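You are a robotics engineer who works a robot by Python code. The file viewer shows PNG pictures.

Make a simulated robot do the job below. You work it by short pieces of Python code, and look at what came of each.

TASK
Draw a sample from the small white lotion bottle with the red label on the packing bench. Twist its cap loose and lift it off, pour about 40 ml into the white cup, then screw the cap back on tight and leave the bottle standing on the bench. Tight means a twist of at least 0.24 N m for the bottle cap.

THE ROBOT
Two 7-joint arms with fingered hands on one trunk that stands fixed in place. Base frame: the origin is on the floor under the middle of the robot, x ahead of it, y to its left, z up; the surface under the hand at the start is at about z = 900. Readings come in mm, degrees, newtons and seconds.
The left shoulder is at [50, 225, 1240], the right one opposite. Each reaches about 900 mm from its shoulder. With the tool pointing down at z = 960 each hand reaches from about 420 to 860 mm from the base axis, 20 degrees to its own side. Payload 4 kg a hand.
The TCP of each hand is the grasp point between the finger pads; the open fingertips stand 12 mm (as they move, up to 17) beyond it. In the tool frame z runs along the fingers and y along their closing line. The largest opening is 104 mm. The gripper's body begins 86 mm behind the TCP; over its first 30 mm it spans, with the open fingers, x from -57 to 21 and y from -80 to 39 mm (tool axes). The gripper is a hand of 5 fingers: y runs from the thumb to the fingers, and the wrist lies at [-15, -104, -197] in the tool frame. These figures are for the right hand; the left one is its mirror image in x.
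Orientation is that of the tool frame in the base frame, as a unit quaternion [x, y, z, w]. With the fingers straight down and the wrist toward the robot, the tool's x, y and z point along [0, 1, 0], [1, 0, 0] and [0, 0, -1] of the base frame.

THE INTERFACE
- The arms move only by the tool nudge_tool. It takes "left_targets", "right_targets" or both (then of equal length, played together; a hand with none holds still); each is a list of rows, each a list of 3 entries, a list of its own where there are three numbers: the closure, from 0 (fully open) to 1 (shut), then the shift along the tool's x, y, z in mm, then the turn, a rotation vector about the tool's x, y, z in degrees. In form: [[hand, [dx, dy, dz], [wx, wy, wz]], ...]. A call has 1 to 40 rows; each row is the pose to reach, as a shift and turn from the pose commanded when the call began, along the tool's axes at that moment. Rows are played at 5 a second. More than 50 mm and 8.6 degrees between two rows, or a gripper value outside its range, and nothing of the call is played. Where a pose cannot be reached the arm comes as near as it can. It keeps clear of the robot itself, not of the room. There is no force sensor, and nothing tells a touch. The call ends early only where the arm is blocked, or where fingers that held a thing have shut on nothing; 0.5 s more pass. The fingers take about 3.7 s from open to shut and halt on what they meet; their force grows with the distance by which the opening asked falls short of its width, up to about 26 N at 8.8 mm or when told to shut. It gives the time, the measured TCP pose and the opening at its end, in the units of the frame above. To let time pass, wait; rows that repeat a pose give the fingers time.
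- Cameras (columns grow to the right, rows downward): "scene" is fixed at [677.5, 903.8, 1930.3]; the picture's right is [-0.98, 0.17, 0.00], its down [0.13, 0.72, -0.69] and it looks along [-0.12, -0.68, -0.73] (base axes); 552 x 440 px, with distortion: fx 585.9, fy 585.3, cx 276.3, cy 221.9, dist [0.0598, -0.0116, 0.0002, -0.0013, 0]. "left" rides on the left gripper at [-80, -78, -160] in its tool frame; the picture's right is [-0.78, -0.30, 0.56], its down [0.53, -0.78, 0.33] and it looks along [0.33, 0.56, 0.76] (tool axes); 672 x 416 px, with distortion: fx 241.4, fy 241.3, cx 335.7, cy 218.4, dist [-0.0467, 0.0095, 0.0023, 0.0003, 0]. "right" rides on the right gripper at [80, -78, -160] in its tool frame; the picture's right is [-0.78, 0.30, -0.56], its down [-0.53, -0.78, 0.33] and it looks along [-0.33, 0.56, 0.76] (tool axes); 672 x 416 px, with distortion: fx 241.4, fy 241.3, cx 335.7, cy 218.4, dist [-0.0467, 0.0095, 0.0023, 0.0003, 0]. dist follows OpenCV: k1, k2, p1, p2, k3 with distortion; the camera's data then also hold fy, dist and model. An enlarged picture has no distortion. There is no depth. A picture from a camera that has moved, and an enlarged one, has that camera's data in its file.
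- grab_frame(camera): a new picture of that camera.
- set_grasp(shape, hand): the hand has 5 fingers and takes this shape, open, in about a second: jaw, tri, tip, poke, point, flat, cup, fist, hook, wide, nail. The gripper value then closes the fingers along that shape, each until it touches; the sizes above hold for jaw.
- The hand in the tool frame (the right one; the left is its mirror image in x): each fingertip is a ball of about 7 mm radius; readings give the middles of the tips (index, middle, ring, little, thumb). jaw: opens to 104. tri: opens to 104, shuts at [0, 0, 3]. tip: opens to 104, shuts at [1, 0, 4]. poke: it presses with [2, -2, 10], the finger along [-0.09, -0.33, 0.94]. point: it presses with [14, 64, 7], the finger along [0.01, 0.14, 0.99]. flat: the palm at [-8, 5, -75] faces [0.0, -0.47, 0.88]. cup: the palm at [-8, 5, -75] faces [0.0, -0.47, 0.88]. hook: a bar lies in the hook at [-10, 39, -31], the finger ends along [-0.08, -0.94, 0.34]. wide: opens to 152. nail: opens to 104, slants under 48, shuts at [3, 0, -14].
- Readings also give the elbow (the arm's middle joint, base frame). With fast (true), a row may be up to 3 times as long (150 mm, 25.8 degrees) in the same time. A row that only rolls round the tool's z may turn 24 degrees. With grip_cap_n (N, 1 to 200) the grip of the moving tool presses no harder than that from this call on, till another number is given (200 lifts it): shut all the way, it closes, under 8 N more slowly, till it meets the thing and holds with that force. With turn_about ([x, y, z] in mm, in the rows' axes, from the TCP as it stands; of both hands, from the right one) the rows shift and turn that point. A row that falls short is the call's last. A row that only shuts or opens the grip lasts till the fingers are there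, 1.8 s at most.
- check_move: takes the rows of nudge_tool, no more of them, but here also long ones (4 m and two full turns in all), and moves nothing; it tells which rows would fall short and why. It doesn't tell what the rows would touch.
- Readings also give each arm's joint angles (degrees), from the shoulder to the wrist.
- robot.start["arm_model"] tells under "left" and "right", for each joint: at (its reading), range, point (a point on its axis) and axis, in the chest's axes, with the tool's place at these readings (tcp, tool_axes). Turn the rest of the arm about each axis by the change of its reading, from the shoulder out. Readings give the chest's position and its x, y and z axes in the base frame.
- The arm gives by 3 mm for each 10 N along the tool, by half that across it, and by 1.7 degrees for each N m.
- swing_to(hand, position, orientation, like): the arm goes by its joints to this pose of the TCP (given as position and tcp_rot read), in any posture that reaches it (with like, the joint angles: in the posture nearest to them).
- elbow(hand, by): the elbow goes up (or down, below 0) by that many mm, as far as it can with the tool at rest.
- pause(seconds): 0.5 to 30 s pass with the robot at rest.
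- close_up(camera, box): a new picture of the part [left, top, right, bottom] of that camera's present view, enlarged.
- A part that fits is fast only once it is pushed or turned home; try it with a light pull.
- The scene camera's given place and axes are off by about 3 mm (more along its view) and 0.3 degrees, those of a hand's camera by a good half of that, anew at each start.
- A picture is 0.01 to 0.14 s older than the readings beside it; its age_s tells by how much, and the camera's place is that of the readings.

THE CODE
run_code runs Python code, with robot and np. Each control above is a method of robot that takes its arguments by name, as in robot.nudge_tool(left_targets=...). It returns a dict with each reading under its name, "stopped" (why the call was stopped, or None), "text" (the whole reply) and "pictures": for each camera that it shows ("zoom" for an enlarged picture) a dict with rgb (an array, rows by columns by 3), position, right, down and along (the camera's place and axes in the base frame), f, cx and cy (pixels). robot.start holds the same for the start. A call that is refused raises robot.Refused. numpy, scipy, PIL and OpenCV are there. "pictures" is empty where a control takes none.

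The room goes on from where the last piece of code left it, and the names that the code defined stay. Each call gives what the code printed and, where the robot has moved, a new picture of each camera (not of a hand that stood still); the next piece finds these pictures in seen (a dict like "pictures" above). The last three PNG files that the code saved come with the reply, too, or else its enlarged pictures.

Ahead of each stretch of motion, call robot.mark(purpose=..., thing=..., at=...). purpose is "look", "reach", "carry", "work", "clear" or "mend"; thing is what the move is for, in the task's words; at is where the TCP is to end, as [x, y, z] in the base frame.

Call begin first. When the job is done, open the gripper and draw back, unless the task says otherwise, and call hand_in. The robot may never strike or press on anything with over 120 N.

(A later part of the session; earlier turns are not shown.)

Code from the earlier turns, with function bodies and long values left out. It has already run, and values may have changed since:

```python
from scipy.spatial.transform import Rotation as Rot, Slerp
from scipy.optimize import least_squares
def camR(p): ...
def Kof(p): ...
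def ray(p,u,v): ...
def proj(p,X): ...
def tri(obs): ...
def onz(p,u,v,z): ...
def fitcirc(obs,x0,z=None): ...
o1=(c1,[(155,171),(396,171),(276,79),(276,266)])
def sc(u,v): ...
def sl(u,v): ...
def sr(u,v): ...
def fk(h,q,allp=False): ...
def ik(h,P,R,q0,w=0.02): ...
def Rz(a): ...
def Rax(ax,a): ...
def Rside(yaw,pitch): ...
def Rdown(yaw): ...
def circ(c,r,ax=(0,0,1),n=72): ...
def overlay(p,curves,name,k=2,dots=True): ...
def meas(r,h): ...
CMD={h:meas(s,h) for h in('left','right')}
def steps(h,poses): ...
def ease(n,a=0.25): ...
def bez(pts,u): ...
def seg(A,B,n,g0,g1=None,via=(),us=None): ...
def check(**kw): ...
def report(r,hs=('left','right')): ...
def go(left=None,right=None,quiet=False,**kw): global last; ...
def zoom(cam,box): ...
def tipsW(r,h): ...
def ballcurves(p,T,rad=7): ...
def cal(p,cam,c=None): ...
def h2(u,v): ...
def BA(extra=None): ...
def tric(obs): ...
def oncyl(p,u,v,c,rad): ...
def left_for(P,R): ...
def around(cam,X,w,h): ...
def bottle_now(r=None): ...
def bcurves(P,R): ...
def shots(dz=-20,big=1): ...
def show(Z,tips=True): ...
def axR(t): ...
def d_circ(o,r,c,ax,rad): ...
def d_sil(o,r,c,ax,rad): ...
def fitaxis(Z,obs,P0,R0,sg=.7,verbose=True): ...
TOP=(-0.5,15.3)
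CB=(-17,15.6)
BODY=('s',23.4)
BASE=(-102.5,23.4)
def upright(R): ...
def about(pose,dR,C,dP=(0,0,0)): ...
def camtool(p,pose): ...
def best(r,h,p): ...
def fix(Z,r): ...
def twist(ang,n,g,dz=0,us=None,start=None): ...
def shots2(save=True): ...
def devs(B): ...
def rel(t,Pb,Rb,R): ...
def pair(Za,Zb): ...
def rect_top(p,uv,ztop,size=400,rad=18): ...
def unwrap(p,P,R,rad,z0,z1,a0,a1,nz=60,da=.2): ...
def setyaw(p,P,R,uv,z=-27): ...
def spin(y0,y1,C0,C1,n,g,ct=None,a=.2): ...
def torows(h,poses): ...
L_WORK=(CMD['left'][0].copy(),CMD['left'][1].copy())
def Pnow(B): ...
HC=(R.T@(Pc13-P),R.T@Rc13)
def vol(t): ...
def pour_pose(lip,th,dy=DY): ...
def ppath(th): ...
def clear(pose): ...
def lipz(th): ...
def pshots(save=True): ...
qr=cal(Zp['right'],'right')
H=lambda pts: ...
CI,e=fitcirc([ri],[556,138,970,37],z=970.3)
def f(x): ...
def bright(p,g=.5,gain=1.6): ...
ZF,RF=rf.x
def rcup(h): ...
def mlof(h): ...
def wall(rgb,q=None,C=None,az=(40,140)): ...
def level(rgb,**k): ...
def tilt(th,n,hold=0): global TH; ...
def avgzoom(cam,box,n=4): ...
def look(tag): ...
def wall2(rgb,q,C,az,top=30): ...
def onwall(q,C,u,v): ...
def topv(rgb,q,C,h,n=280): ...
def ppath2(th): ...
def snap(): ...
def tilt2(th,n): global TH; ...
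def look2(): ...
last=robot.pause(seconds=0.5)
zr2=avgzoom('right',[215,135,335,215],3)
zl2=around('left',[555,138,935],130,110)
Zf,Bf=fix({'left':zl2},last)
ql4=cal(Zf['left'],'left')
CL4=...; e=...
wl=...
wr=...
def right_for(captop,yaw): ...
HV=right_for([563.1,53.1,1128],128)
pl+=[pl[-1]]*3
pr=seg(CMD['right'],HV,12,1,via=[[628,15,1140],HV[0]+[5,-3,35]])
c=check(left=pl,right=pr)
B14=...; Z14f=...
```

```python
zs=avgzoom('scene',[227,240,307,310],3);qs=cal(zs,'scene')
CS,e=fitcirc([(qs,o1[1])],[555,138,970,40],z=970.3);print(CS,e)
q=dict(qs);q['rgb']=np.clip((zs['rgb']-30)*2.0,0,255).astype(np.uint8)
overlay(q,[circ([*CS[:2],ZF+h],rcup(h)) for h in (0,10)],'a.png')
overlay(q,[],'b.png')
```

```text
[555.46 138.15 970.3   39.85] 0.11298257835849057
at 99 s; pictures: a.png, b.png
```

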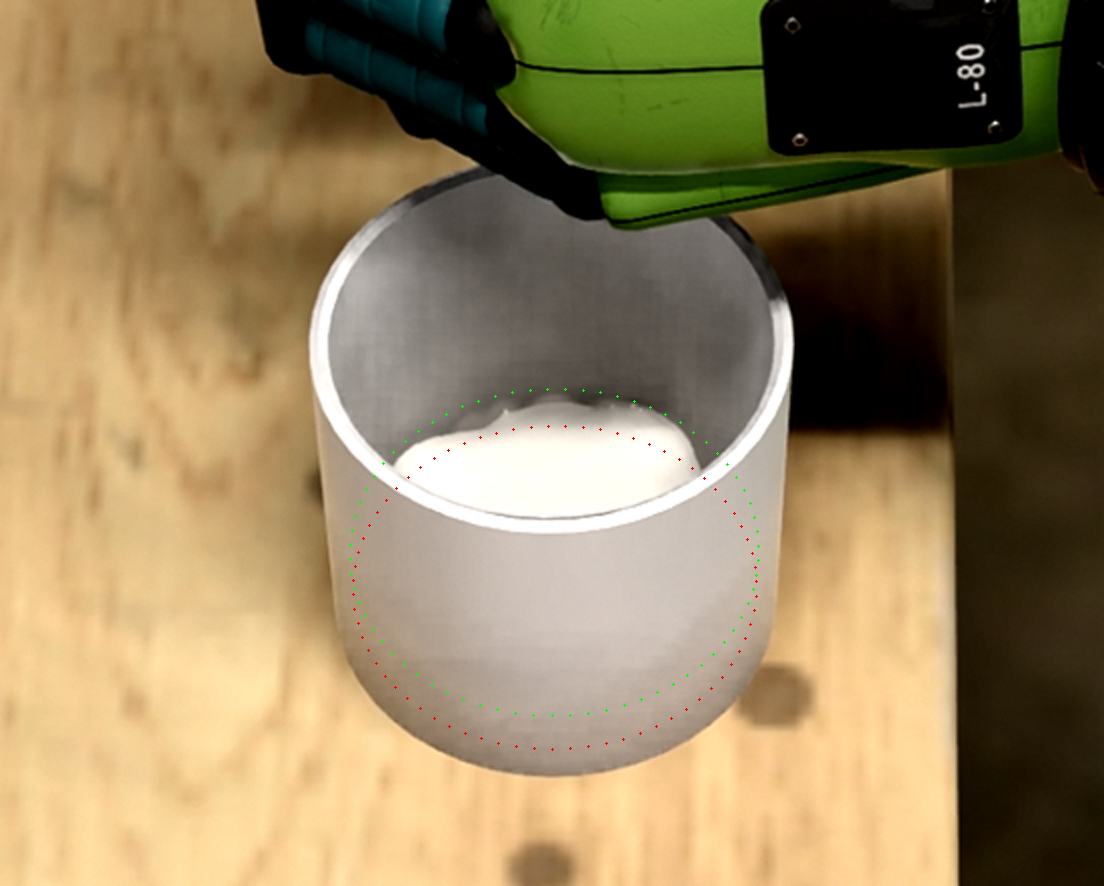

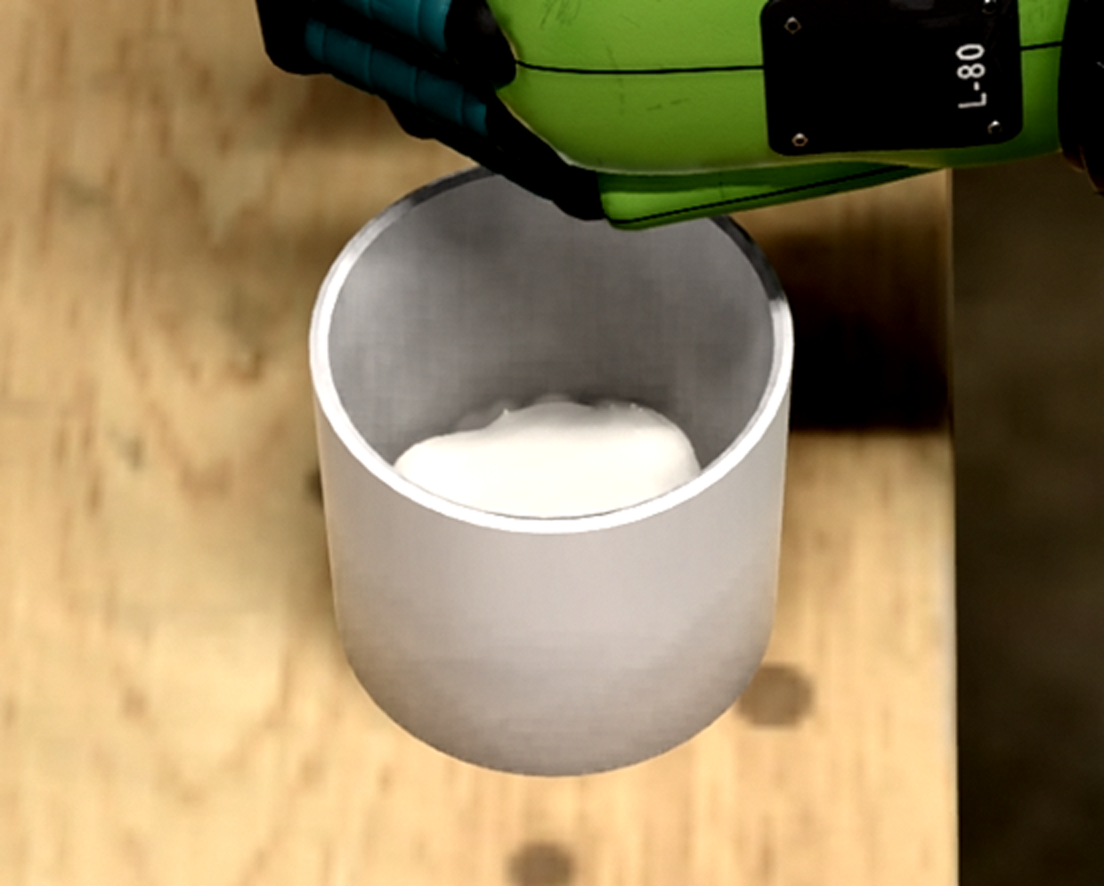

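```python
LIP=(-3.5,12.5)
obs={'scene':[(LIP,[(487,485),(560,532),(520,522)]),(BODY,[(433,615),(705,630),(715,830)])],
'right':[(BODY,[(320,696),(460,678),(390,306)]),(BASE,[(115,535),(180,668)])],
'left':[(LIP,[(647,369),(635,388),(688,492),(715,416)]),(BODY,[(200,612),(340,496),(590,804)])]}
Pn,Rn,offn=fitaxis(Z14f,obs,*Pnow(B14))
obs={'scene':[(TOP,[(585,293),(662,355),(565,420),(510,405)]),(CB,[(485,440),(555,491)])],
'right':[(TOP,[(624,340),(889,380),(750,200),(785,517)]),(CB,[(537,375),(575,275)])],
'left':[(CB,[(878,551),(765,440)])]}
Pc,Rc,offc=fitaxis(Z14f,obs,B14['right'][0]+B14['right'][1]@HC[0],np.eye(3))
print('neck-cap',Pn-Pc,{c:(Pn+offn[c]-Pc-offc[c]) for c in offn})
P,R=B14['right'];print('cap in right',R.T@(Pc-P),R.T@Rc[:,2])
```

```text
P [ 565.3    53.59 1104.67] axis deg [1.68 0.79] off {'scene': array([ 0.42, -0.17,  0.11]), 'right': array([-0.59,  0.64, -0.05]), 'left': array([ 0.09, -0.34, -0.06])} 
res mm [ 0.1 -0.2  0.3  0.1 -0.1 -0.1 -0.1 -0.1 -0.8 -0.3  0.4 -0.   0.1 -0.4 -0.2 -0.  -0.2 -0.3]
P [ 562.47   52.6  1128.78] axis deg [1.1  0.36] off {'scene': array([ 0.39, -0.14,  0.08]), 'right': array([-0.21,  0.28, -0.03]), 'left': array([-0.14, -0.13, -0.05])} 
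res mm [-0.1  0.2 -0.1 -0.   0.1 -0.  -0.1  0.1 -0.   0.2  0.   0.3 -0.1  0. ]
neck-cap [  2.83   0.99 -24.11] {'scene': array([  2.86,   0.96, -24.09]), 'right': array([  2.44,   1.35, -24.13]), 'left': array([  3.07,   0.77, -24.11])}
cap in right [ 0.42  0.98 -4.41] [-0.02 -0.   -1.  ]
at 99 s; pictures: none, as the robot has not moved
```

```python
Pl,Rl=B14['left'];HB=(Rl.T@(Pn-Pl),Rl.T@Rn)
dR=Rot.from_rotvec(Rot.from_matrix(upright(Rn)).as_rotvec()*.8).as_matrix()
LW2=about(CMD['left'],dR,Pn)
A=CMD['right'];d=np.array([2.8,1.0,0])
pr=[(A[0]+d*a+[0,0,-z],A[1],1) for a,z in((.5,1.5),(1,4.5),(1,8),(1,12),(1,16),(1,19),(1,21))]
pl=seg(CMD['left'],LW2,3,1)+[(*LW2,1)]*4
robot.mark(purpose='carry',thing='bottle cap',at=pr[-1][0].tolist())
r=go(left=pl,right=pr)
Z15=shots2(True);r15=last;Z15f,B15=fix(Z15,last);devs(B15)
```

```text
t 100.9 stopped None
left [ 563.6   57.3 1053. ] dP [-0.02  1.48 -1.91] dR [0.15 0.18 0.13] gap 32.8
   q [22.7, 38.8, -40.2, 117.1, 0.0, -27.0, 128.1] elbow [170.8, 436.1, 986.0]
   tips [[-5.3, 25.4, 3.9], [11.3, 26.8, 3.6], [27.6, 26.2, -0.2], [42.7, 19.8, -12.3], [0.1, -26.9, 2.9]]
right [ 563.8   52.7 1106.5] dP [-2.27  0.57  3.43] dR [0.61 0.33 0.03] gap 24.6
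   q [91.2, 5.9, -79.1, 52.0, 121.3, -92.7, -78.1] elbow [400.5, -240.8, 1250.8]
   tips [[8.6, 18.8, 3.1], [-10.8, 17.6, 2.9], [-25.2, -4.3, -66.4], [-36.5, -5.7, -69.9], [1.1, -18.2, 2.6]]
right [ 564.73   52.96 1106.99] [-1.34  0.83  3.92] [ 0.51  0.33 -0.01]
left [ 564.73   56.56 1052.8 ] [ 1.11  0.74 -2.11] [0.17 0.11 0.14]
at 101 s; pictures: scene, right, a.png, b.png, c.png
```

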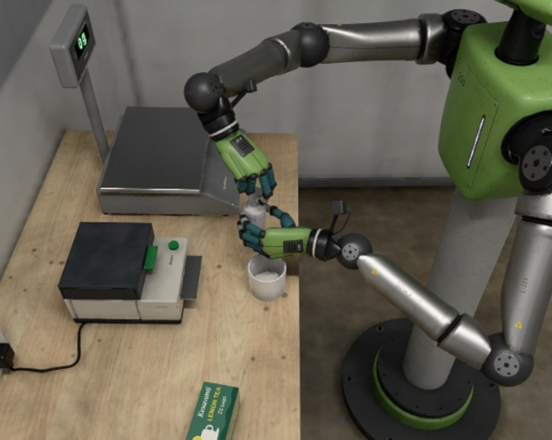

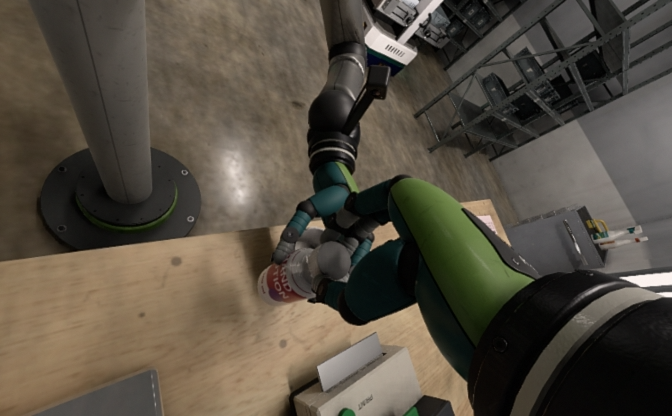

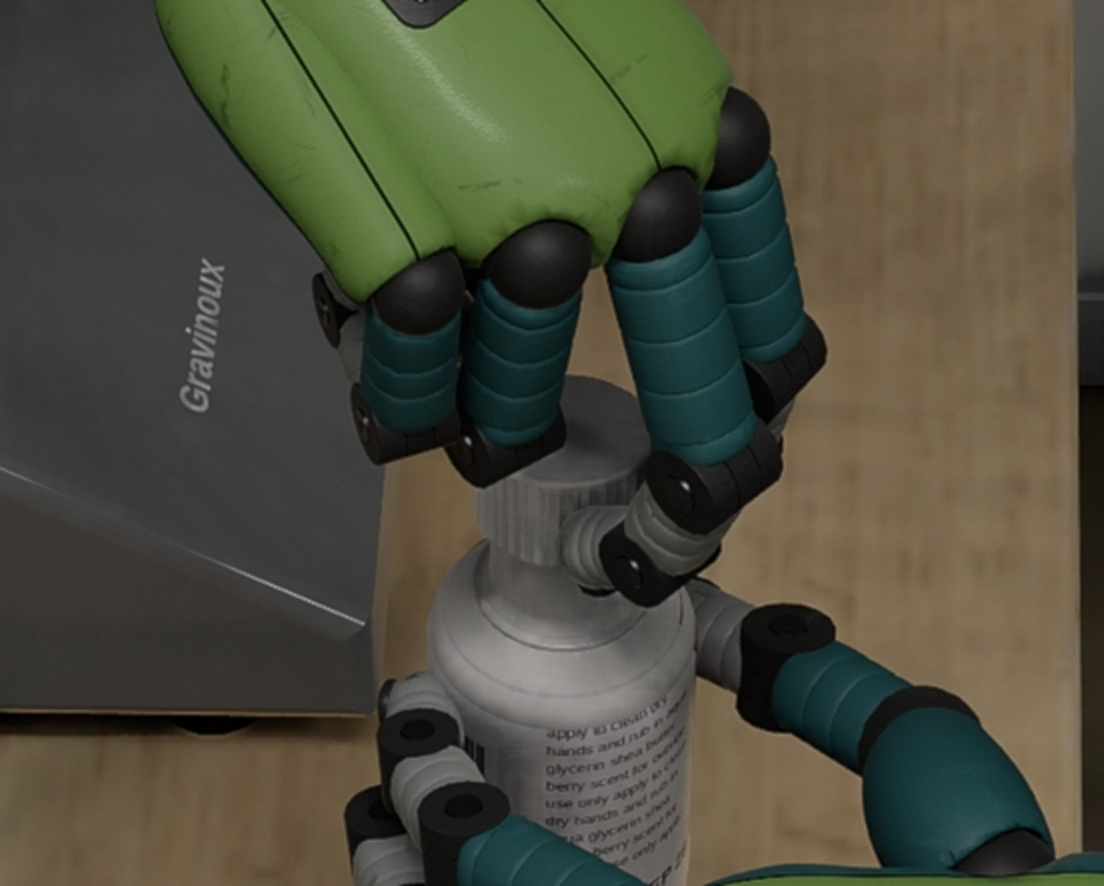

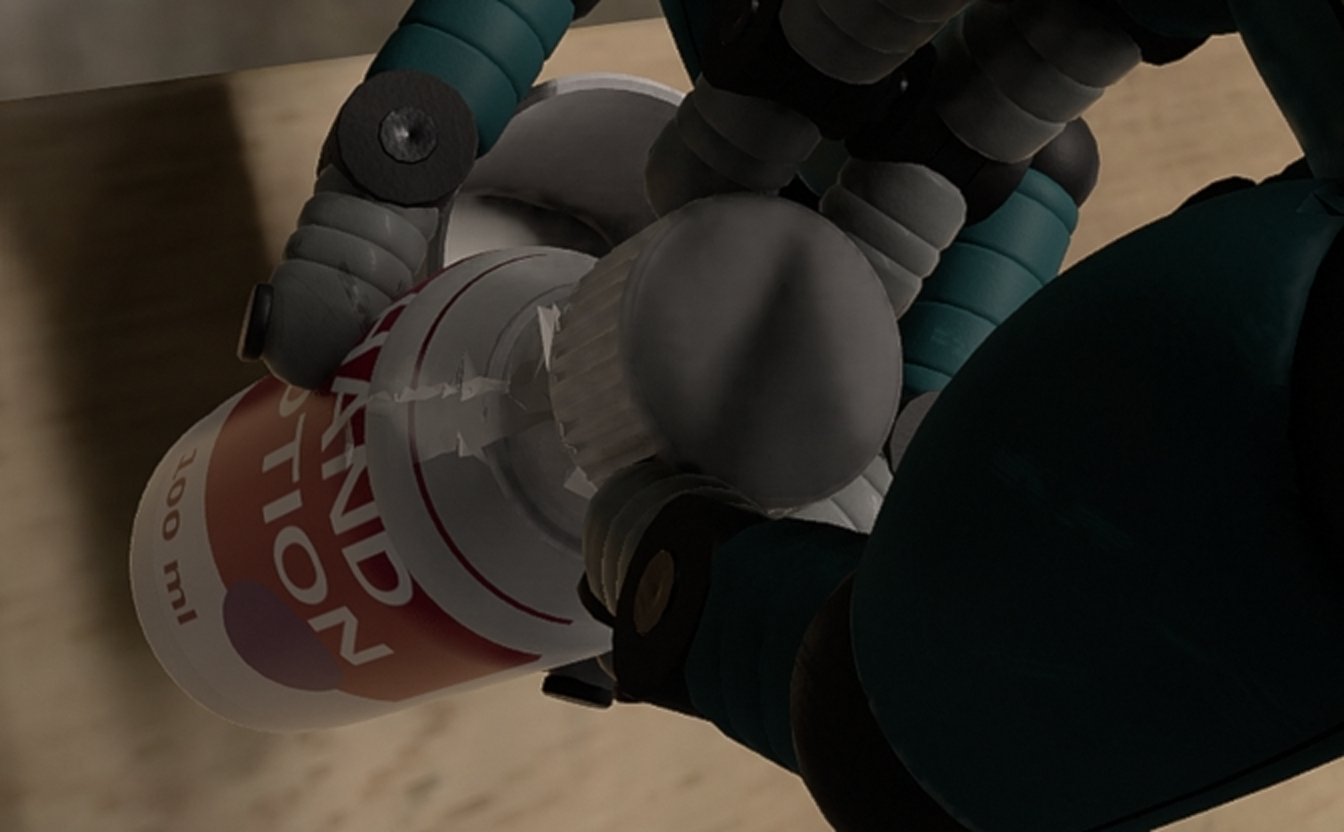

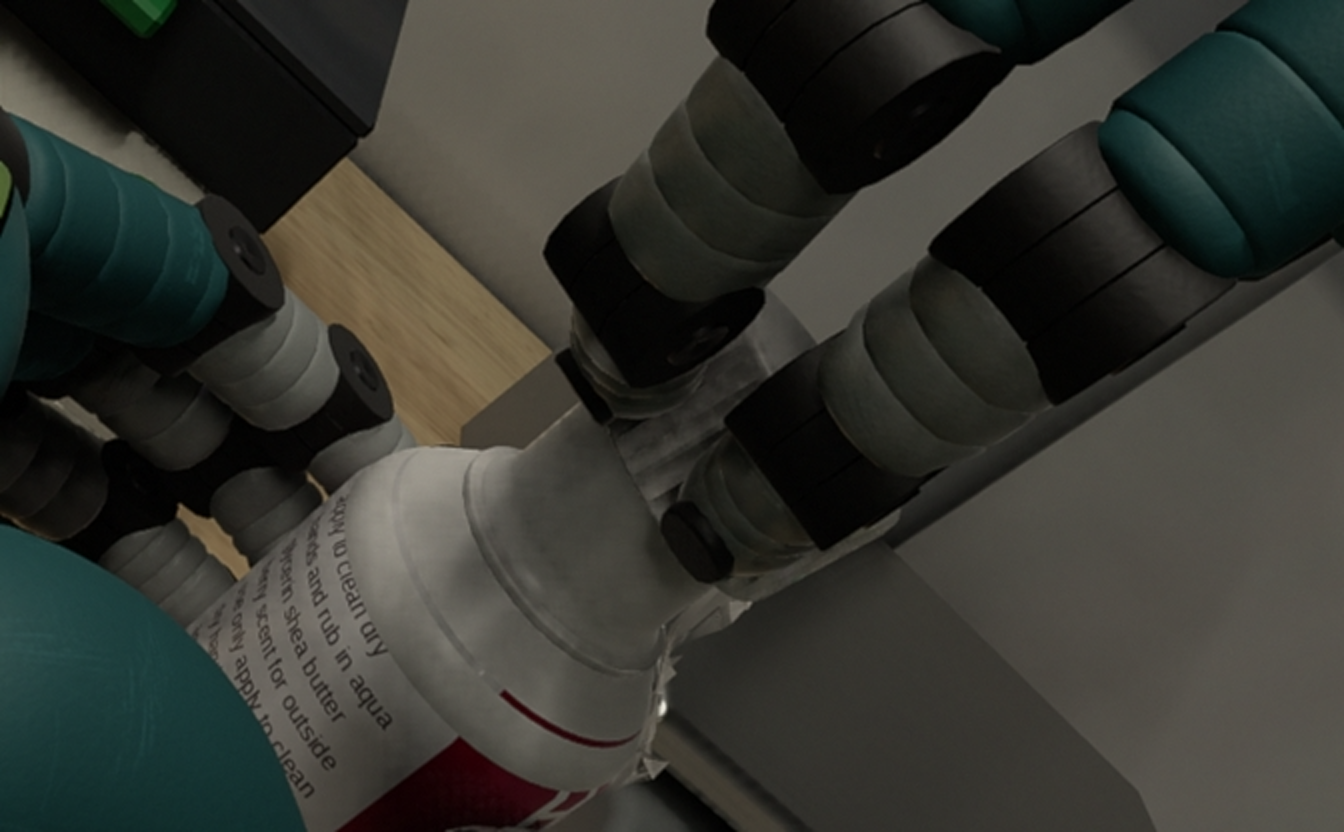

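```python
RING=None
# neck-base ring size from the earlier well-fitted view
def ringfit(Zf,P,R,off,pts):
    def f(x): return [d_circ(*ray(cal(Zf[c],c),*h2(*uv)),P+off[c]+R[:,2]*x[0],R[:,2],x[1]) for c in pts for uv in pts[c]]
    r=least_squares(f,[-21,15]);print(r.x,r.fun.round(1));return tuple(r.x)
RING=ringfit(Z14f,Pn,Rn,offn,{'scene':[(476,565),(562,621),(651,570)],'left':[(488,480),(540,590),(630,667)]})
obs={'scene':[(RING,[(473,592),(560,650),(625,632)]),(BODY,[(427,640),(695,670),(689,830)])],
'right':[(BODY,[(380,718),(560,664),(390,306)]),(BASE,[(129,570),(200,703)])],
'left':[(RING,[(463,490),(522,605),(620,675)]),(BODY,[(200,616),(330,497),(570,814)])]}
Pn5,Rn5,offn5=fitaxis(Z15f,obs,*Pnow(B15))
obs={'scene':[(TOP,[(575,376),(635,396),(565,487),(620,478)]),(CB,[(477,520),(545,566)])],
'right':[(TOP,[(620,335),(903,365),(750,194),(785,511)]),(CB,[(551,375),(585,275)])],
'left':[(CB,[(735,601),(630,475)]),(TOP,[(755,350),(790,312),(900,520)])]}
Pc5,Rc5,offc5=fitaxis(Z15f,obs,B15['right'][0]+B15['right'][1]@HC[0],np.eye(3))
print('cap top in bottle',upright(Rn5)@(Pc5-Pn5),'cap bottom in bottle',upright(Rn5)@(Pc5-17*Rc5[:,2]-Pn5),'rel tilt',np.degrees(upright(Rn5)@Rc5[:,2])[:2])
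```

```text
[-22.48  15.32] [-0.1 -0.   0.1 -0.1 -0.   0.1]
P [ 565.08   57.01 1100.57] axis deg [-1.3   3.81] off {'scene': array([ 0.44, -0.13,  0.06]), 'right': array([-0.76, -0.11, -0.23]), 'left': array([0.14, 0.25, 0.16])} 
res mm [-0.1  0.1 -0.1 -0.1 -0.  -0.   0.1 -0.5 -0.3 -0.3  0.1 -0.1  0.2 -0.1  0.1 -0.  -0. ]
P [ 563.37   53.71 1112.84] axis deg [-3.98 -5.19] off {'scene': array([ 0.47, -0.04,  0.  ]), 'right': array([-0.41, -0.13, -0.22]), 'left': array([-0.04,  0.17,  0.22])} 
res mm [-0.   0.1  0.1  0.2  0.1 -0.4  0.1  0.2  0.  -0.   0.1 -0.2 -0.  -0.4  0.1 -0.2 -0. ]
cap top in bottle [-1.43 -4.11 12.06] cap bottom in bottle [-0.63 -1.45 -4.71] rel tilt [-2.69 -8.97]
at 101 s; pictures: none, as the robot has not moved
```

```python
A=CMD['right'];T=(A[0]+[0.2,0.8,12.5],A[1])
robot.mark(purpose='mend',thing='bottle cap',at=T[0].tolist())
r=go(right=seg(A,T,4,1));report(r,('left',))
BOX2={'scene':[226,172,286,220],'right':[262,228,362,308],'left':[320,185,440,285]}
def shots3():
    Z={c:zoom(c,b) for c,b in BOX2.items()}
    for (c,p),n in zip(Z.items(),'abc'): overlay(bright(p,.6,1.6),[],n+'.png')
    return Z
Z16=shots3();r16=last;Z16f,B16=fix(Z16,last);devs(B16)
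```

```text
t 102.1 stopped None
right [ 566.3   51.7 1114.4] dP [ 0.03 -1.23 -1.17] dR [ 0.03  0.25 -0.19] gap 23.8
   q [92.7, 5.6, -80.3, 51.2, 122.7, -93.0, -78.2] elbow [399.3, -241.1, 1259.8]
   tips [[8.6, 18.8, 3.1], [-8.8, 19.3, 4.1], [-25.2, -4.3, -66.4], [-36.5, -5.7, -69.9], [-0.5, -18.3, 1.6]]
t 102.1 stopped None
left [ 563.3   55.3 1054.5] dP [-0.32 -0.52 -0.41] dR [ 0.19 -0.04  0.11] gap 31.6
   q [22.7, 38.9, -40.1, 117.4, 0.0, -27.1, 128.1] elbow [171.8, 435.3, 987.5]
   tips [[-5.3, 25.4, 3.9], [11.7, 24.9, 4.9], [27.5, 25.9, -1.0], [42.4, 19.6, -11.4], [-2.5, -27.7, 3.6]]
right [ 565.94   52.18 1115.08] [-0.33 -0.74 -0.48] [ 0.09  0.24 -0.12]
left [ 563.59   55.76 1054.47] [-0.03 -0.06 -0.43] [ 0.18 -0.07  0.12]
at 102 s; pictures: scene, right, a.png, b.png, c.png
```

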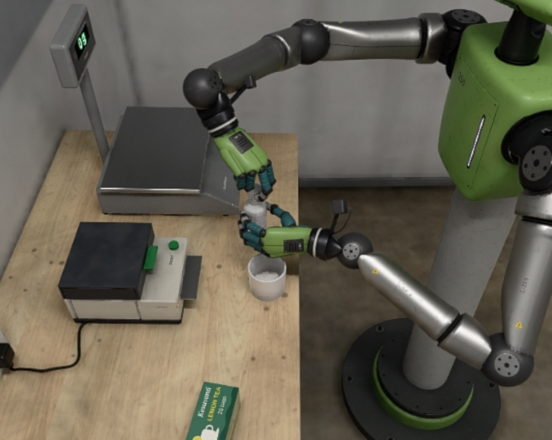

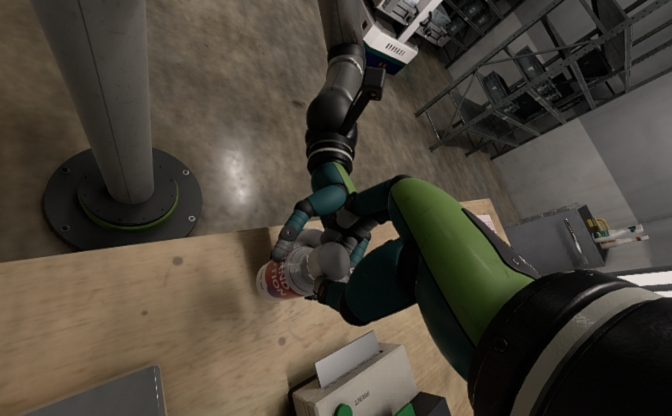

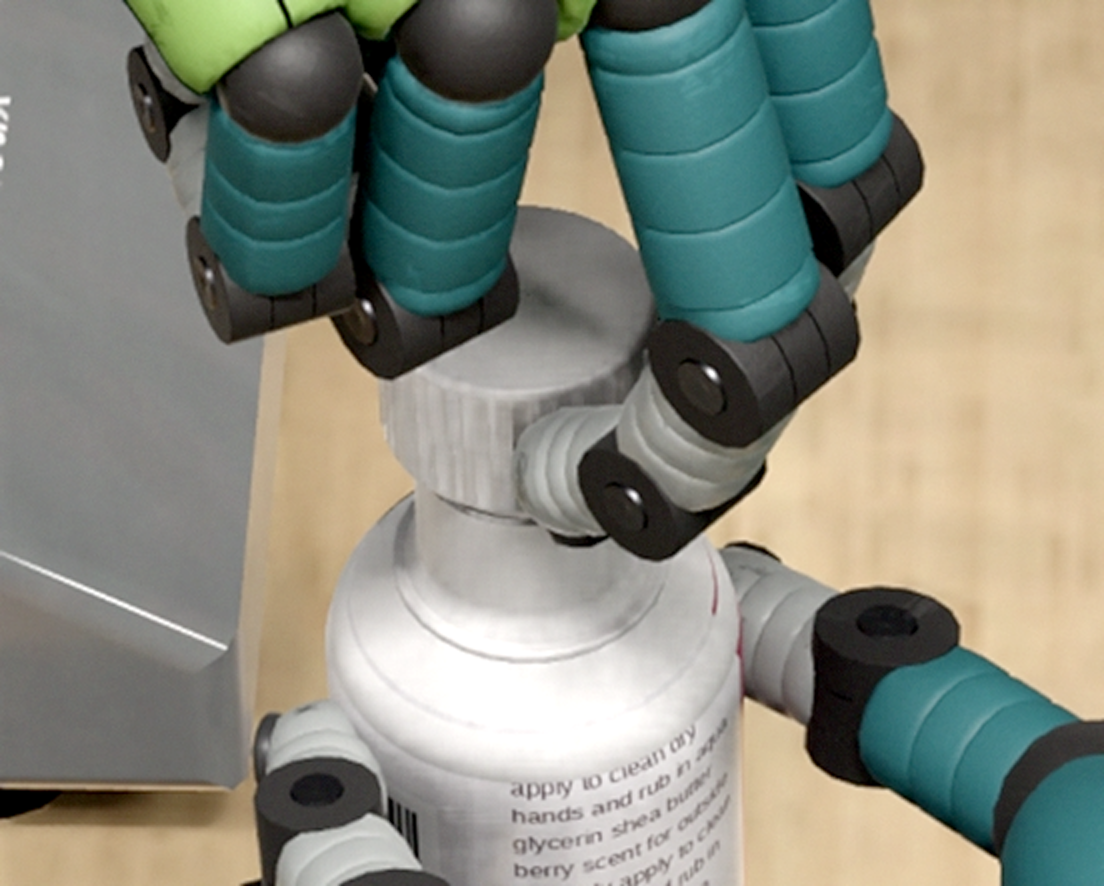

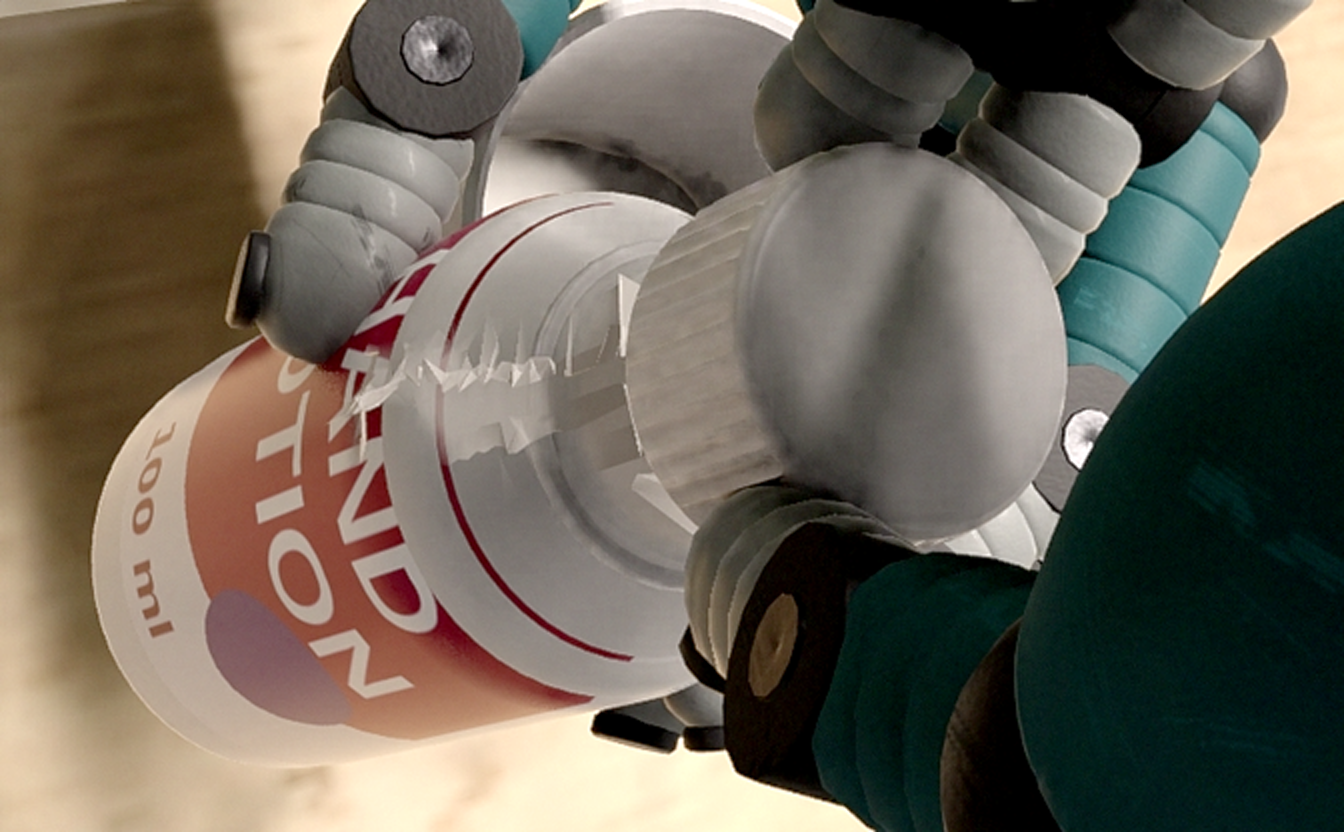

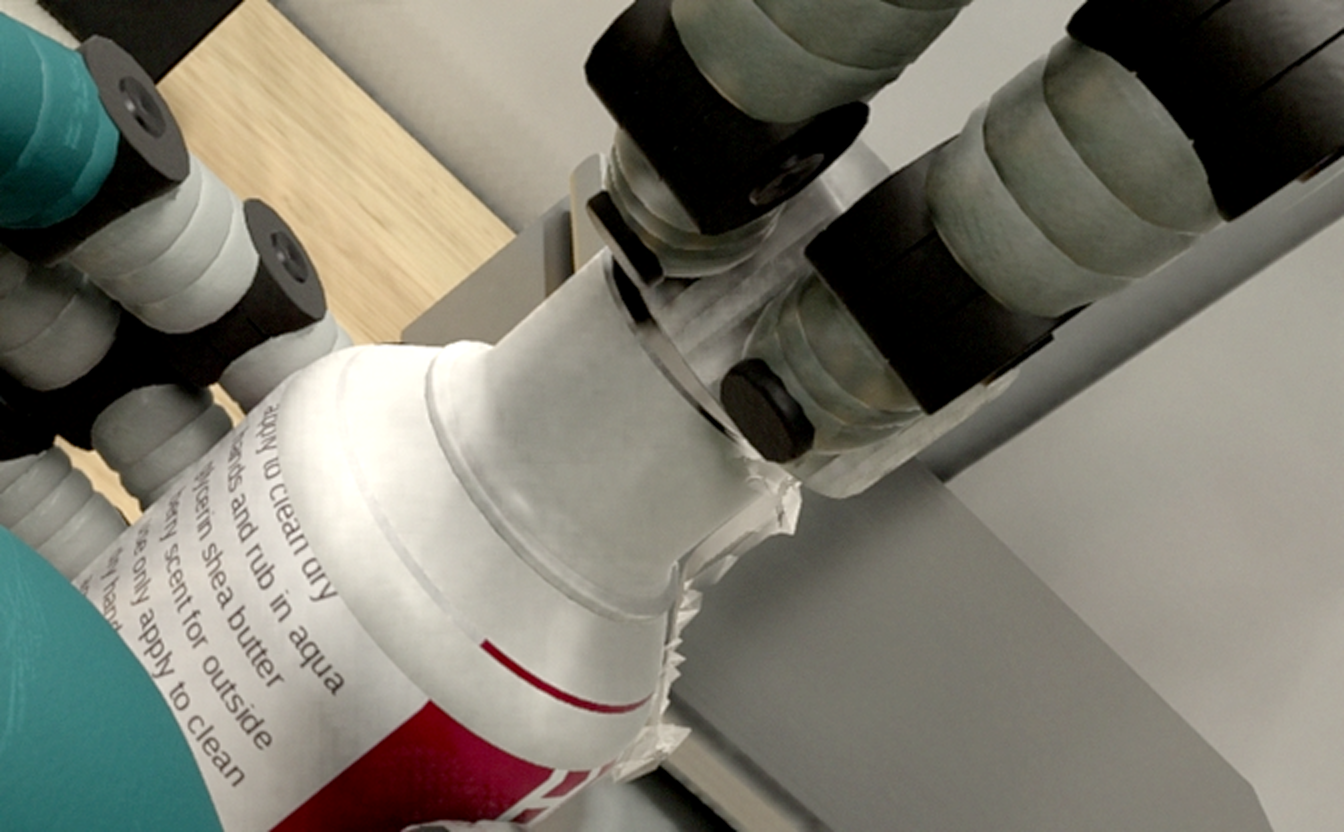

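```python
NECK=('s',12.6)
obs={'scene':[(RING,[(393,555),(530,661),(630,628),(430,626)]),(BODY,[(326,640),(740,660),(745,860)]),(NECK,[(415,505),(418,560)]),(LIP,[(490,522)])],
'right':[(BODY,[(400,748),(590,705),(440,245),(235,350)]),(BASE,[(91,560),(165,718)]),(RING,[(535,380),(620,568)])],
'left':[(RING,[(427,390),(510,545),(630,620)]),(BODY,[(80,574),(260,404),(545,815)]),(NECK,[(550,297)]),(LIP,[(607,275),(660,375),(715,428)])]}
Pn6,Rn6,offn6=fitaxis(Z16f,obs,*Pnow(B16))
obs={'scene':[(TOP,[(535,207),(625,240),(510,392),(590,379),(420,368)]),(CB,[(385,440),(490,514),(430,490)])],
'right':[(TOP,[(735,315),(1067,365),(885,142),(940,541)]),(CB,[(625,365),(665,243),(680,510)])],
'left':[(CB,[(835,498),(690,365)]),(TOP,[(830,190),(875,152)])]}
Pc6,Rc6,offc6=fitaxis(Z16f,obs,B16['right'][0]+B16['right'][1]@HC[0],np.eye(3))
print('cap top in bottle',upright(Rn6)@(Pc6-Pn6),'cap bottom in bottle',upright(Rn6)@(Pc6-17*Rc6[:,2]-Pn6),'rel tilt',np.degrees(upright(Rn6)@Rc6[:,2])[:2])
for h,(P_,R_) in(('left',(Pn6,Rn6)),('right',(Pc6,Rc6))):
    P,R=B16[h];print(h,R.T@(P_-P),R.T@R_[:,2])
    for t in P+np.array(last[h+'_fingertips'])@R.T: rel(t,P_,R_,R)
```

```text
P [ 565.42   56.09 1103.79] axis deg [0.69 3.35] off {'scene': array([ 0.64, -0.35,  0.22]), 'right': array([-0.87,  0.75, -0.05]), 'left': array([ 0.07, -0.21, -0.17])} 
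res mm [-0.1 -0.1 -0.1  0.3 -0.1 -0.3 -0.1  0.  -0.   0.1 -0.3 -0.6 -0.4 -0.1 -0.5  0.1  0.3 -0.1 -0.  -0.2  0.1  0.  -0.1 -0.3 -0.2  0.3 -0.2 -0. ]
P [ 565.09   53.24 1120.1 ] axis deg [-0.72 -1.3 ] off {'scene': array([ 1.  , -0.17,  0.13]), 'right': array([-0.48,  0.07, -0.01]), 'left': array([-0.18,  0.1 , -0.11])} 
res mm [-0.1  0.1  0.3  0.2  0.1  0.1 -0.8 -0.3  0.4  0.2 -0.  -0.1 -0.1 -0.1  0.1 -0.  -0.4  0.1 -0.2]
cap top in bottle [-0.52 -3.8  16.11] cap bottom in bottle [-0.1  -2.42 -0.83] rel tilt [-1.41 -4.64]
left [-48.91   3.62  -5.55] [-0.98  0.07 -0.17]
   along -42.9 r 24.9 [ 1.38 24.78  2.18]
   along -59.9 r 25.5 [ 1.75 25.46  0.32]
   along -74.3 r 28.8 [ 3.33 27.47 -8.03]
   along -87.7 r 30.7 [  5.13  22.1  -20.69]
   along -49.4 r 28.0 [ -2.12 -27.87   0.8 ]
right [ 0.03  1.37 -5.01] [ 0.03 -0.01 -1.  ]
   along -8.0 r 19.5 [ 8.78 17.38  0.12]
   along -9.5 r 19.8 [-8.58 17.87 -0.34]
   along 60.7 r 27.3 [-26.82  -5.28  -0.67]
   along 64.0 r 38.8 [-38.2   -6.66  -0.96]
   along -6.5 r 19.7 [ -0.36 -19.71   0.12]
at 102 s; pictures: none, as the robot has not moved
```

```python
Pl,Rl=B16['left'];HB=(Rl.T@(Pn6-Pl),Rl.T@Rn6);P,R=B16['right'];HC=(R.T@(Pc6-P),R.T@Rc6)
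lipc=Pn6-3.5*Rn6[:,2];cb=Pc6-17*Rc6[:,2];print(lipc,cb)
LW3=about(CMD['left'],upright(Rn6),lipc,[0,-1.2,0])
dRc=Rot.from_rotvec(Rot.from_matrix(upright(Rc6)).as_rotvec()*.7).as_matrix()
RW3=about(CMD['right'],dRc,cb,[lipc[0]-cb[0],lipc[1]-cb[1]-1.2,-0.5])
r=go(left=seg(CMD['left'],LW3,3,1),right=seg(CMD['right'],RW3,3,1))
Z17=shots3();r17=last;Z17f,B17=fix(Z17,last);devs(B17)
```

```text
[ 565.38   55.89 1100.3 ] [ 565.31   53.63 1103.1 ]
t 103.8 stopped None
left [ 563.8   57.5 1054.1] dP [-0.37  0.23 -0.86] dR [-0.16  0.    0.17] gap 31.9
   q [24.2, 40.0, -41.4, 117.9, 0.5, -28.7, 126.4] elbow [176.9, 437.3, 995.0]
   tips [[-5.3, 25.4, 3.9], [10.9, 25.3, 3.8], [27.9, 24.4, -0.1], [42.4, 19.6, -11.4], [-1.1, -26.5, 2.1]]
right [ 566.4   53.9 1115.6] dP [-0.05 -0.29  0.53] dR [ 0.03 -0.08 -0.08] gap 24.6
   q [93.0, 4.5, -80.6, 49.8, 122.4, -93.8, -78.1] elbow [400.3, -231.4, 1261.1]
   tips [[8.6, 18.8, 3.1], [-8.8, 19.3, 4.1], [-25.2, -4.3, -66.4], [-36.5, -5.7, -69.9], [-0.1, -18.5, 2.1]]
right [ 566.19   54.38 1115.93] [-0.26  0.19  0.86] [ 0.   -0.08 -0.08]
left [ 563.85   57.21 1054.51] [-0.32 -0.06 -0.45] [-0.18  0.05  0.14]
at 104 s; pictures: scene, a.png, b.png, c.png
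```

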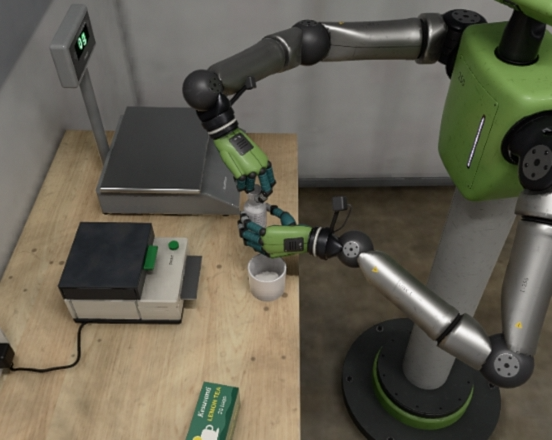

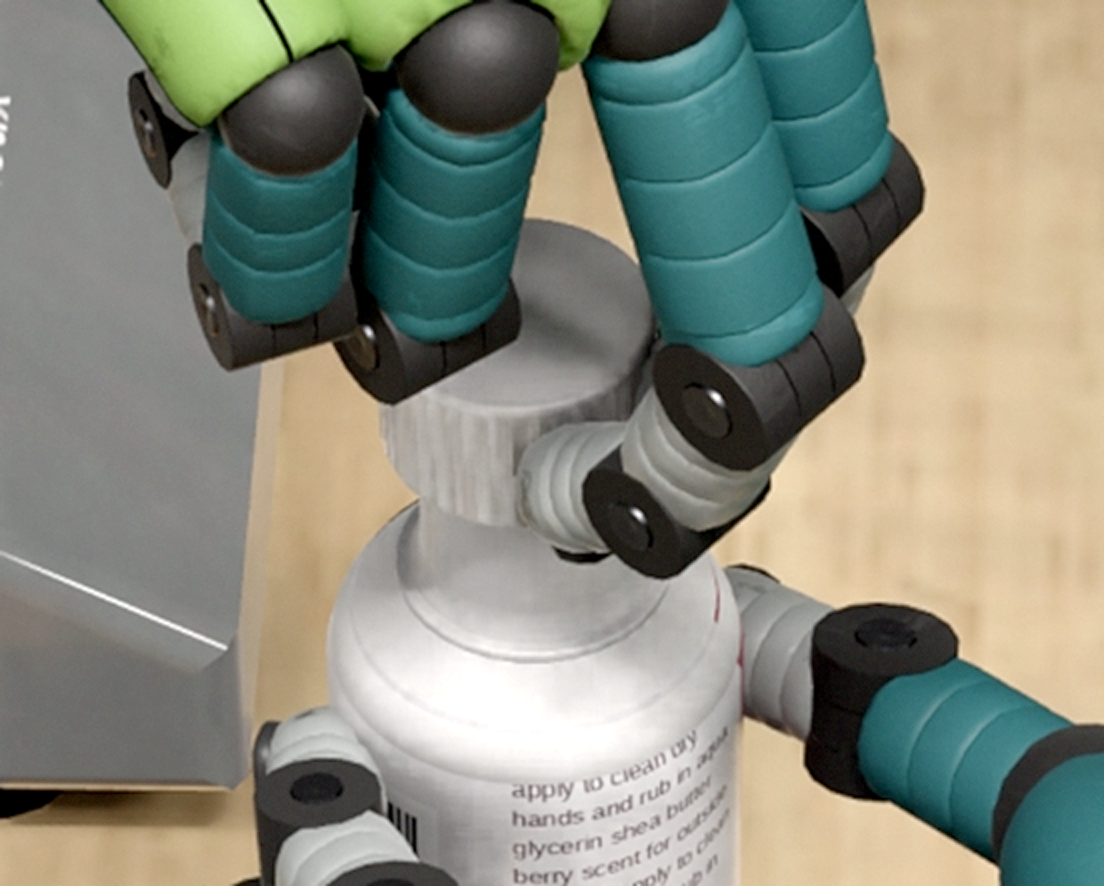

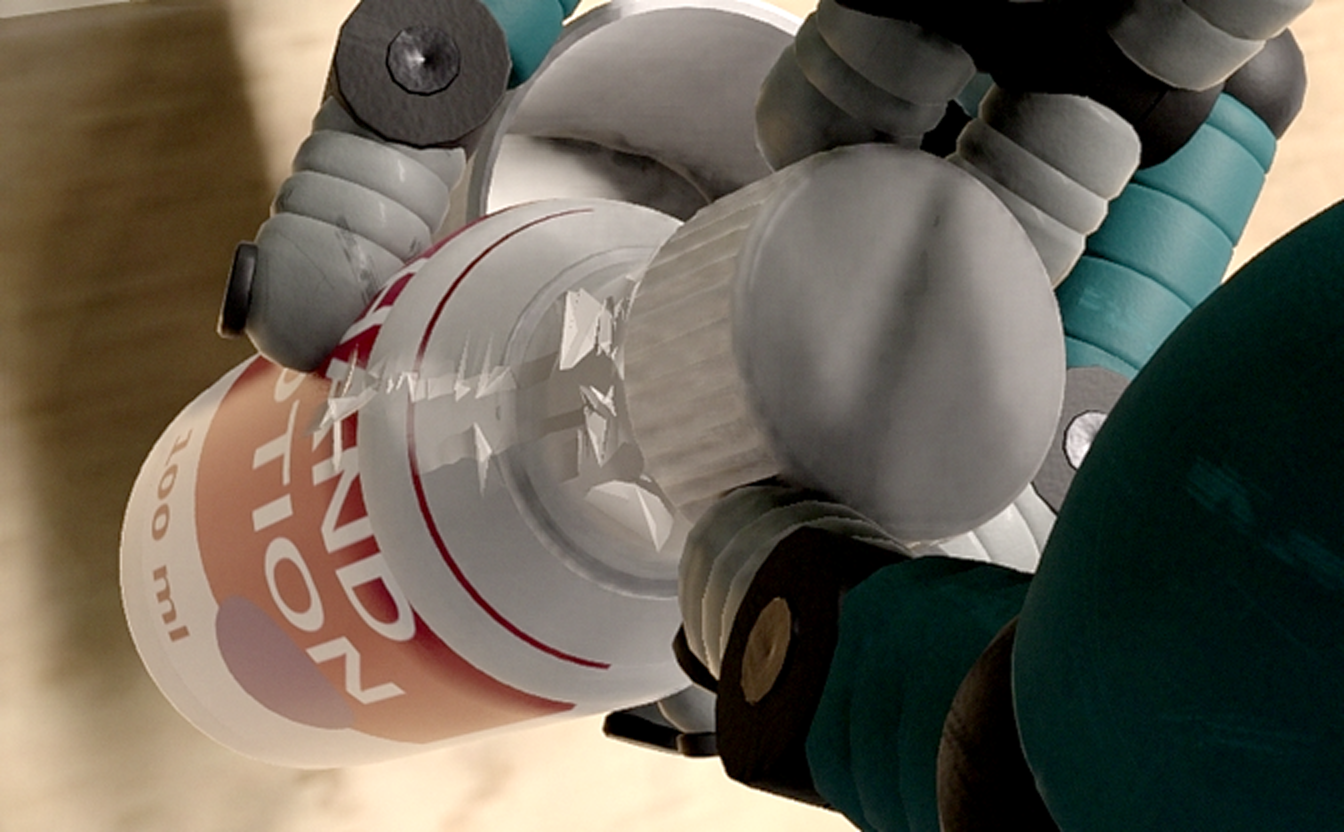

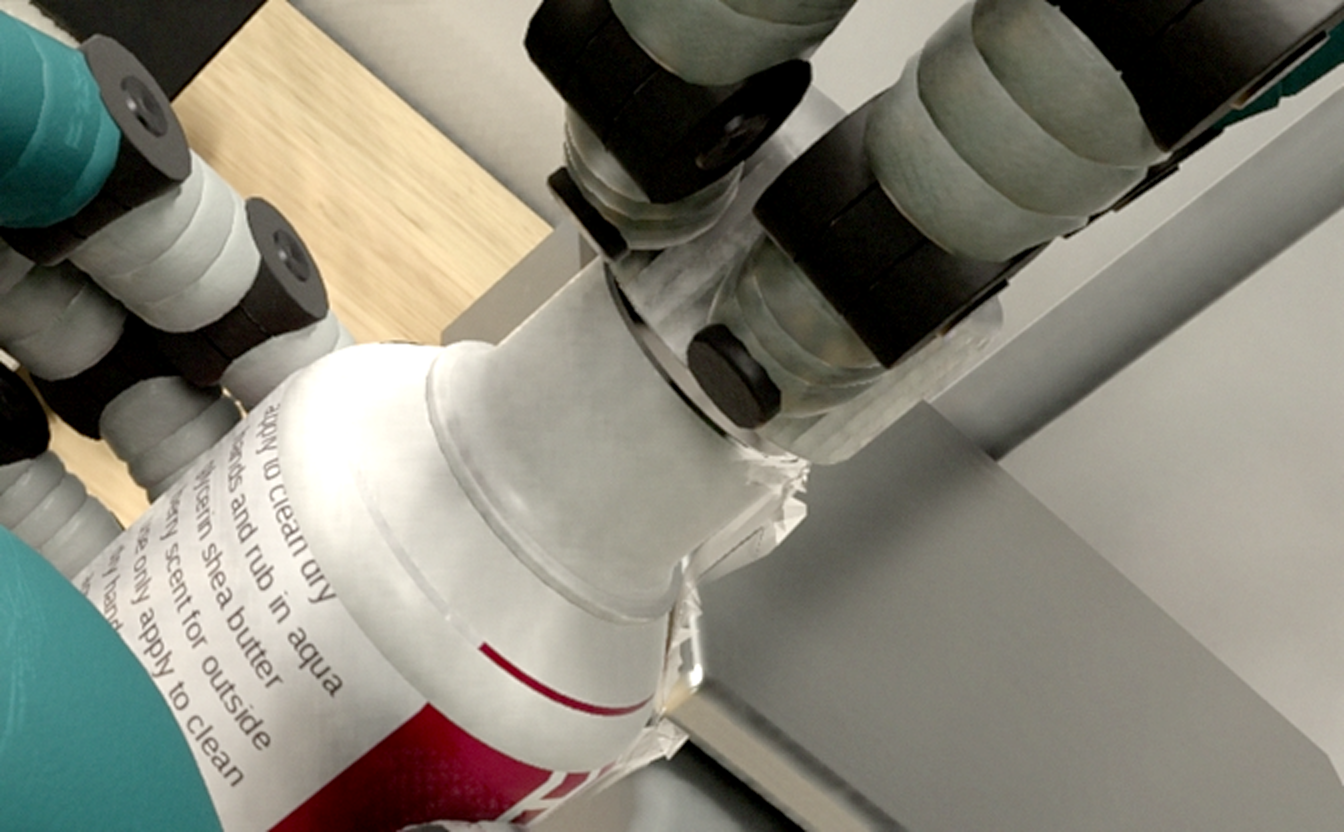

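```python
obs={'scene':[(RING,[(396,560),(533,660),(633,628),(433,626)]),(BODY,[(328,645),(742,660),(746,860)]),(NECK,[(418,510),(420,560)])],
'right':[(BODY,[(420,746),(580,708),(430,250),(235,368)]),(BASE,[(119,565),(190,720)]),(RING,[(503,385),(590,576)])],
'left':[(RING,[(427,392),(510,548),(630,623)]),(BODY,[(80,574),(260,404),(545,815)]),(NECK,[(550,300)]),(LIP,[(607,277),(660,378),(715,431)])]}
Pn7,Rn7,offn7=fitaxis(Z17f,obs,*Pnow(B17))
obs={'scene':[(TOP,[(535,218),(625,252),(510,411),(590,397),(420,387)]),(CB,[(385,448),(490,526),(430,503)])],
'right':[(TOP,[(733,315),(1065,365),(885,143),(940,542)]),(CB,[(624,365),(664,243),(678,510)])],
'left':[(CB,[(825,465),(670,350)]),(TOP,[(785,148),(830,103),(1002,320)])]}
Pc7,Rc7,offc7=fitaxis(Z17f,obs,B17['right'][0]+B17['right'][1]@HC[0],np.eye(3))
print('cap top in bottle',upright(Rn7)@(Pc7-Pn7),'cap bottom in bottle',upright(Rn7)@(Pc7-17*Rc7[:,2]-Pn7),'rel tilt',np.degrees(upright(Rn7)@Rc7[:,2])[:2])
print({c:(Pc7-17*Rc7[:,2]+offc7[c]-Pn7-offn7[c]) for c in offn7})
```

```text
P [ 564.79   55.06 1103.61] axis deg [-0.34  0.6 ] off {'scene': array([ 0.56, -0.14,  0.1 ]), 'right': array([-0.81,  0.33, -0.12]), 'left': array([ 0.09, -0.16,  0.03])} 
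res mm [-0.1 -0.1 -0.   0.2 -0.1 -0.2  0.2  0.1  0.1 -0.5 -0.8 -0.2 -0.3 -0.2 -0.2  0.2  0.   0.  -0.1  0.   0.1 -0.  -0.3 -0.3  0.3 -0.1  0. ]
P [ 565.53   55.8  1120.56] axis deg [0.33 0.22] off {'scene': array([ 0.96, -0.04, -0.01]), 'right': array([-0.51, -0.03, -0.05]), 'left': array([-0.16,  0.07,  0.06])} 
res mm [-0.1  0.1  0.2  0.1  0.   0.1 -0.5 -0.2  0.2  0.2 -0.1 -0.1 -0.  -0.1  0.   0.  -0.4  0.1 -0.1 -0. ]
cap top in bottle [ 0.84  0.57 16.95] cap bottom in bottle [ 0.64  0.68 -0.05] rel tilt [ 0.67 -0.38]
{'scene': array([ 1.04,  0.78, -0.16]), 'right': array([0.94, 0.32, 0.02]), 'left': array([ 0.39,  0.91, -0.02])}
at 104 s; pictures: none, as the robot has not moved
```

```python
A=CMD['right'];d=np.array([-.6,-.5,0])
pr=[(A[0]+d*a+[0,0,-z],A[1],1) for a,z in((1,1.2),(1,2.8),(1,4.5),(1,6.3),(1,8))]
robot.mark(purpose='carry',thing='bottle cap',at=(A[0]+d+[0,0,-13.5]).tolist())
r=go(right=pr)
Z18=shots3();r18=last;Z18f,B18=fix(Z18,last);devs(B18)
```

```text
t 105.1 stopped None
right [ 565.7   54.1 1108.1] dP [-0.15  0.41  1.03] dR [ 0.14 -0.04 -0.08] gap 25.0
   q [92.2, 4.9, -80.6, 50.6, 122.0, -93.2, -78.1] elbow [400.0, -233.9, 1258.6]
   tips [[8.6, 18.8, 3.1], [-8.8, 19.3, 4.1], [-25.2, -4.3, -66.4], [-36.5, -5.7, -69.9], [-0.1, -18.5, 2.1]]
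right [ 565.82   54.52 1108.04] [-0.03  0.84  0.97] [ 0.08 -0.08 -0.1 ]
left [ 563.94   57.21 1054.34] [-0.23 -0.06 -0.62] [-0.19  0.06  0.15]
at 105 s; pictures: scene, right, a.png, b.png, c.png
```

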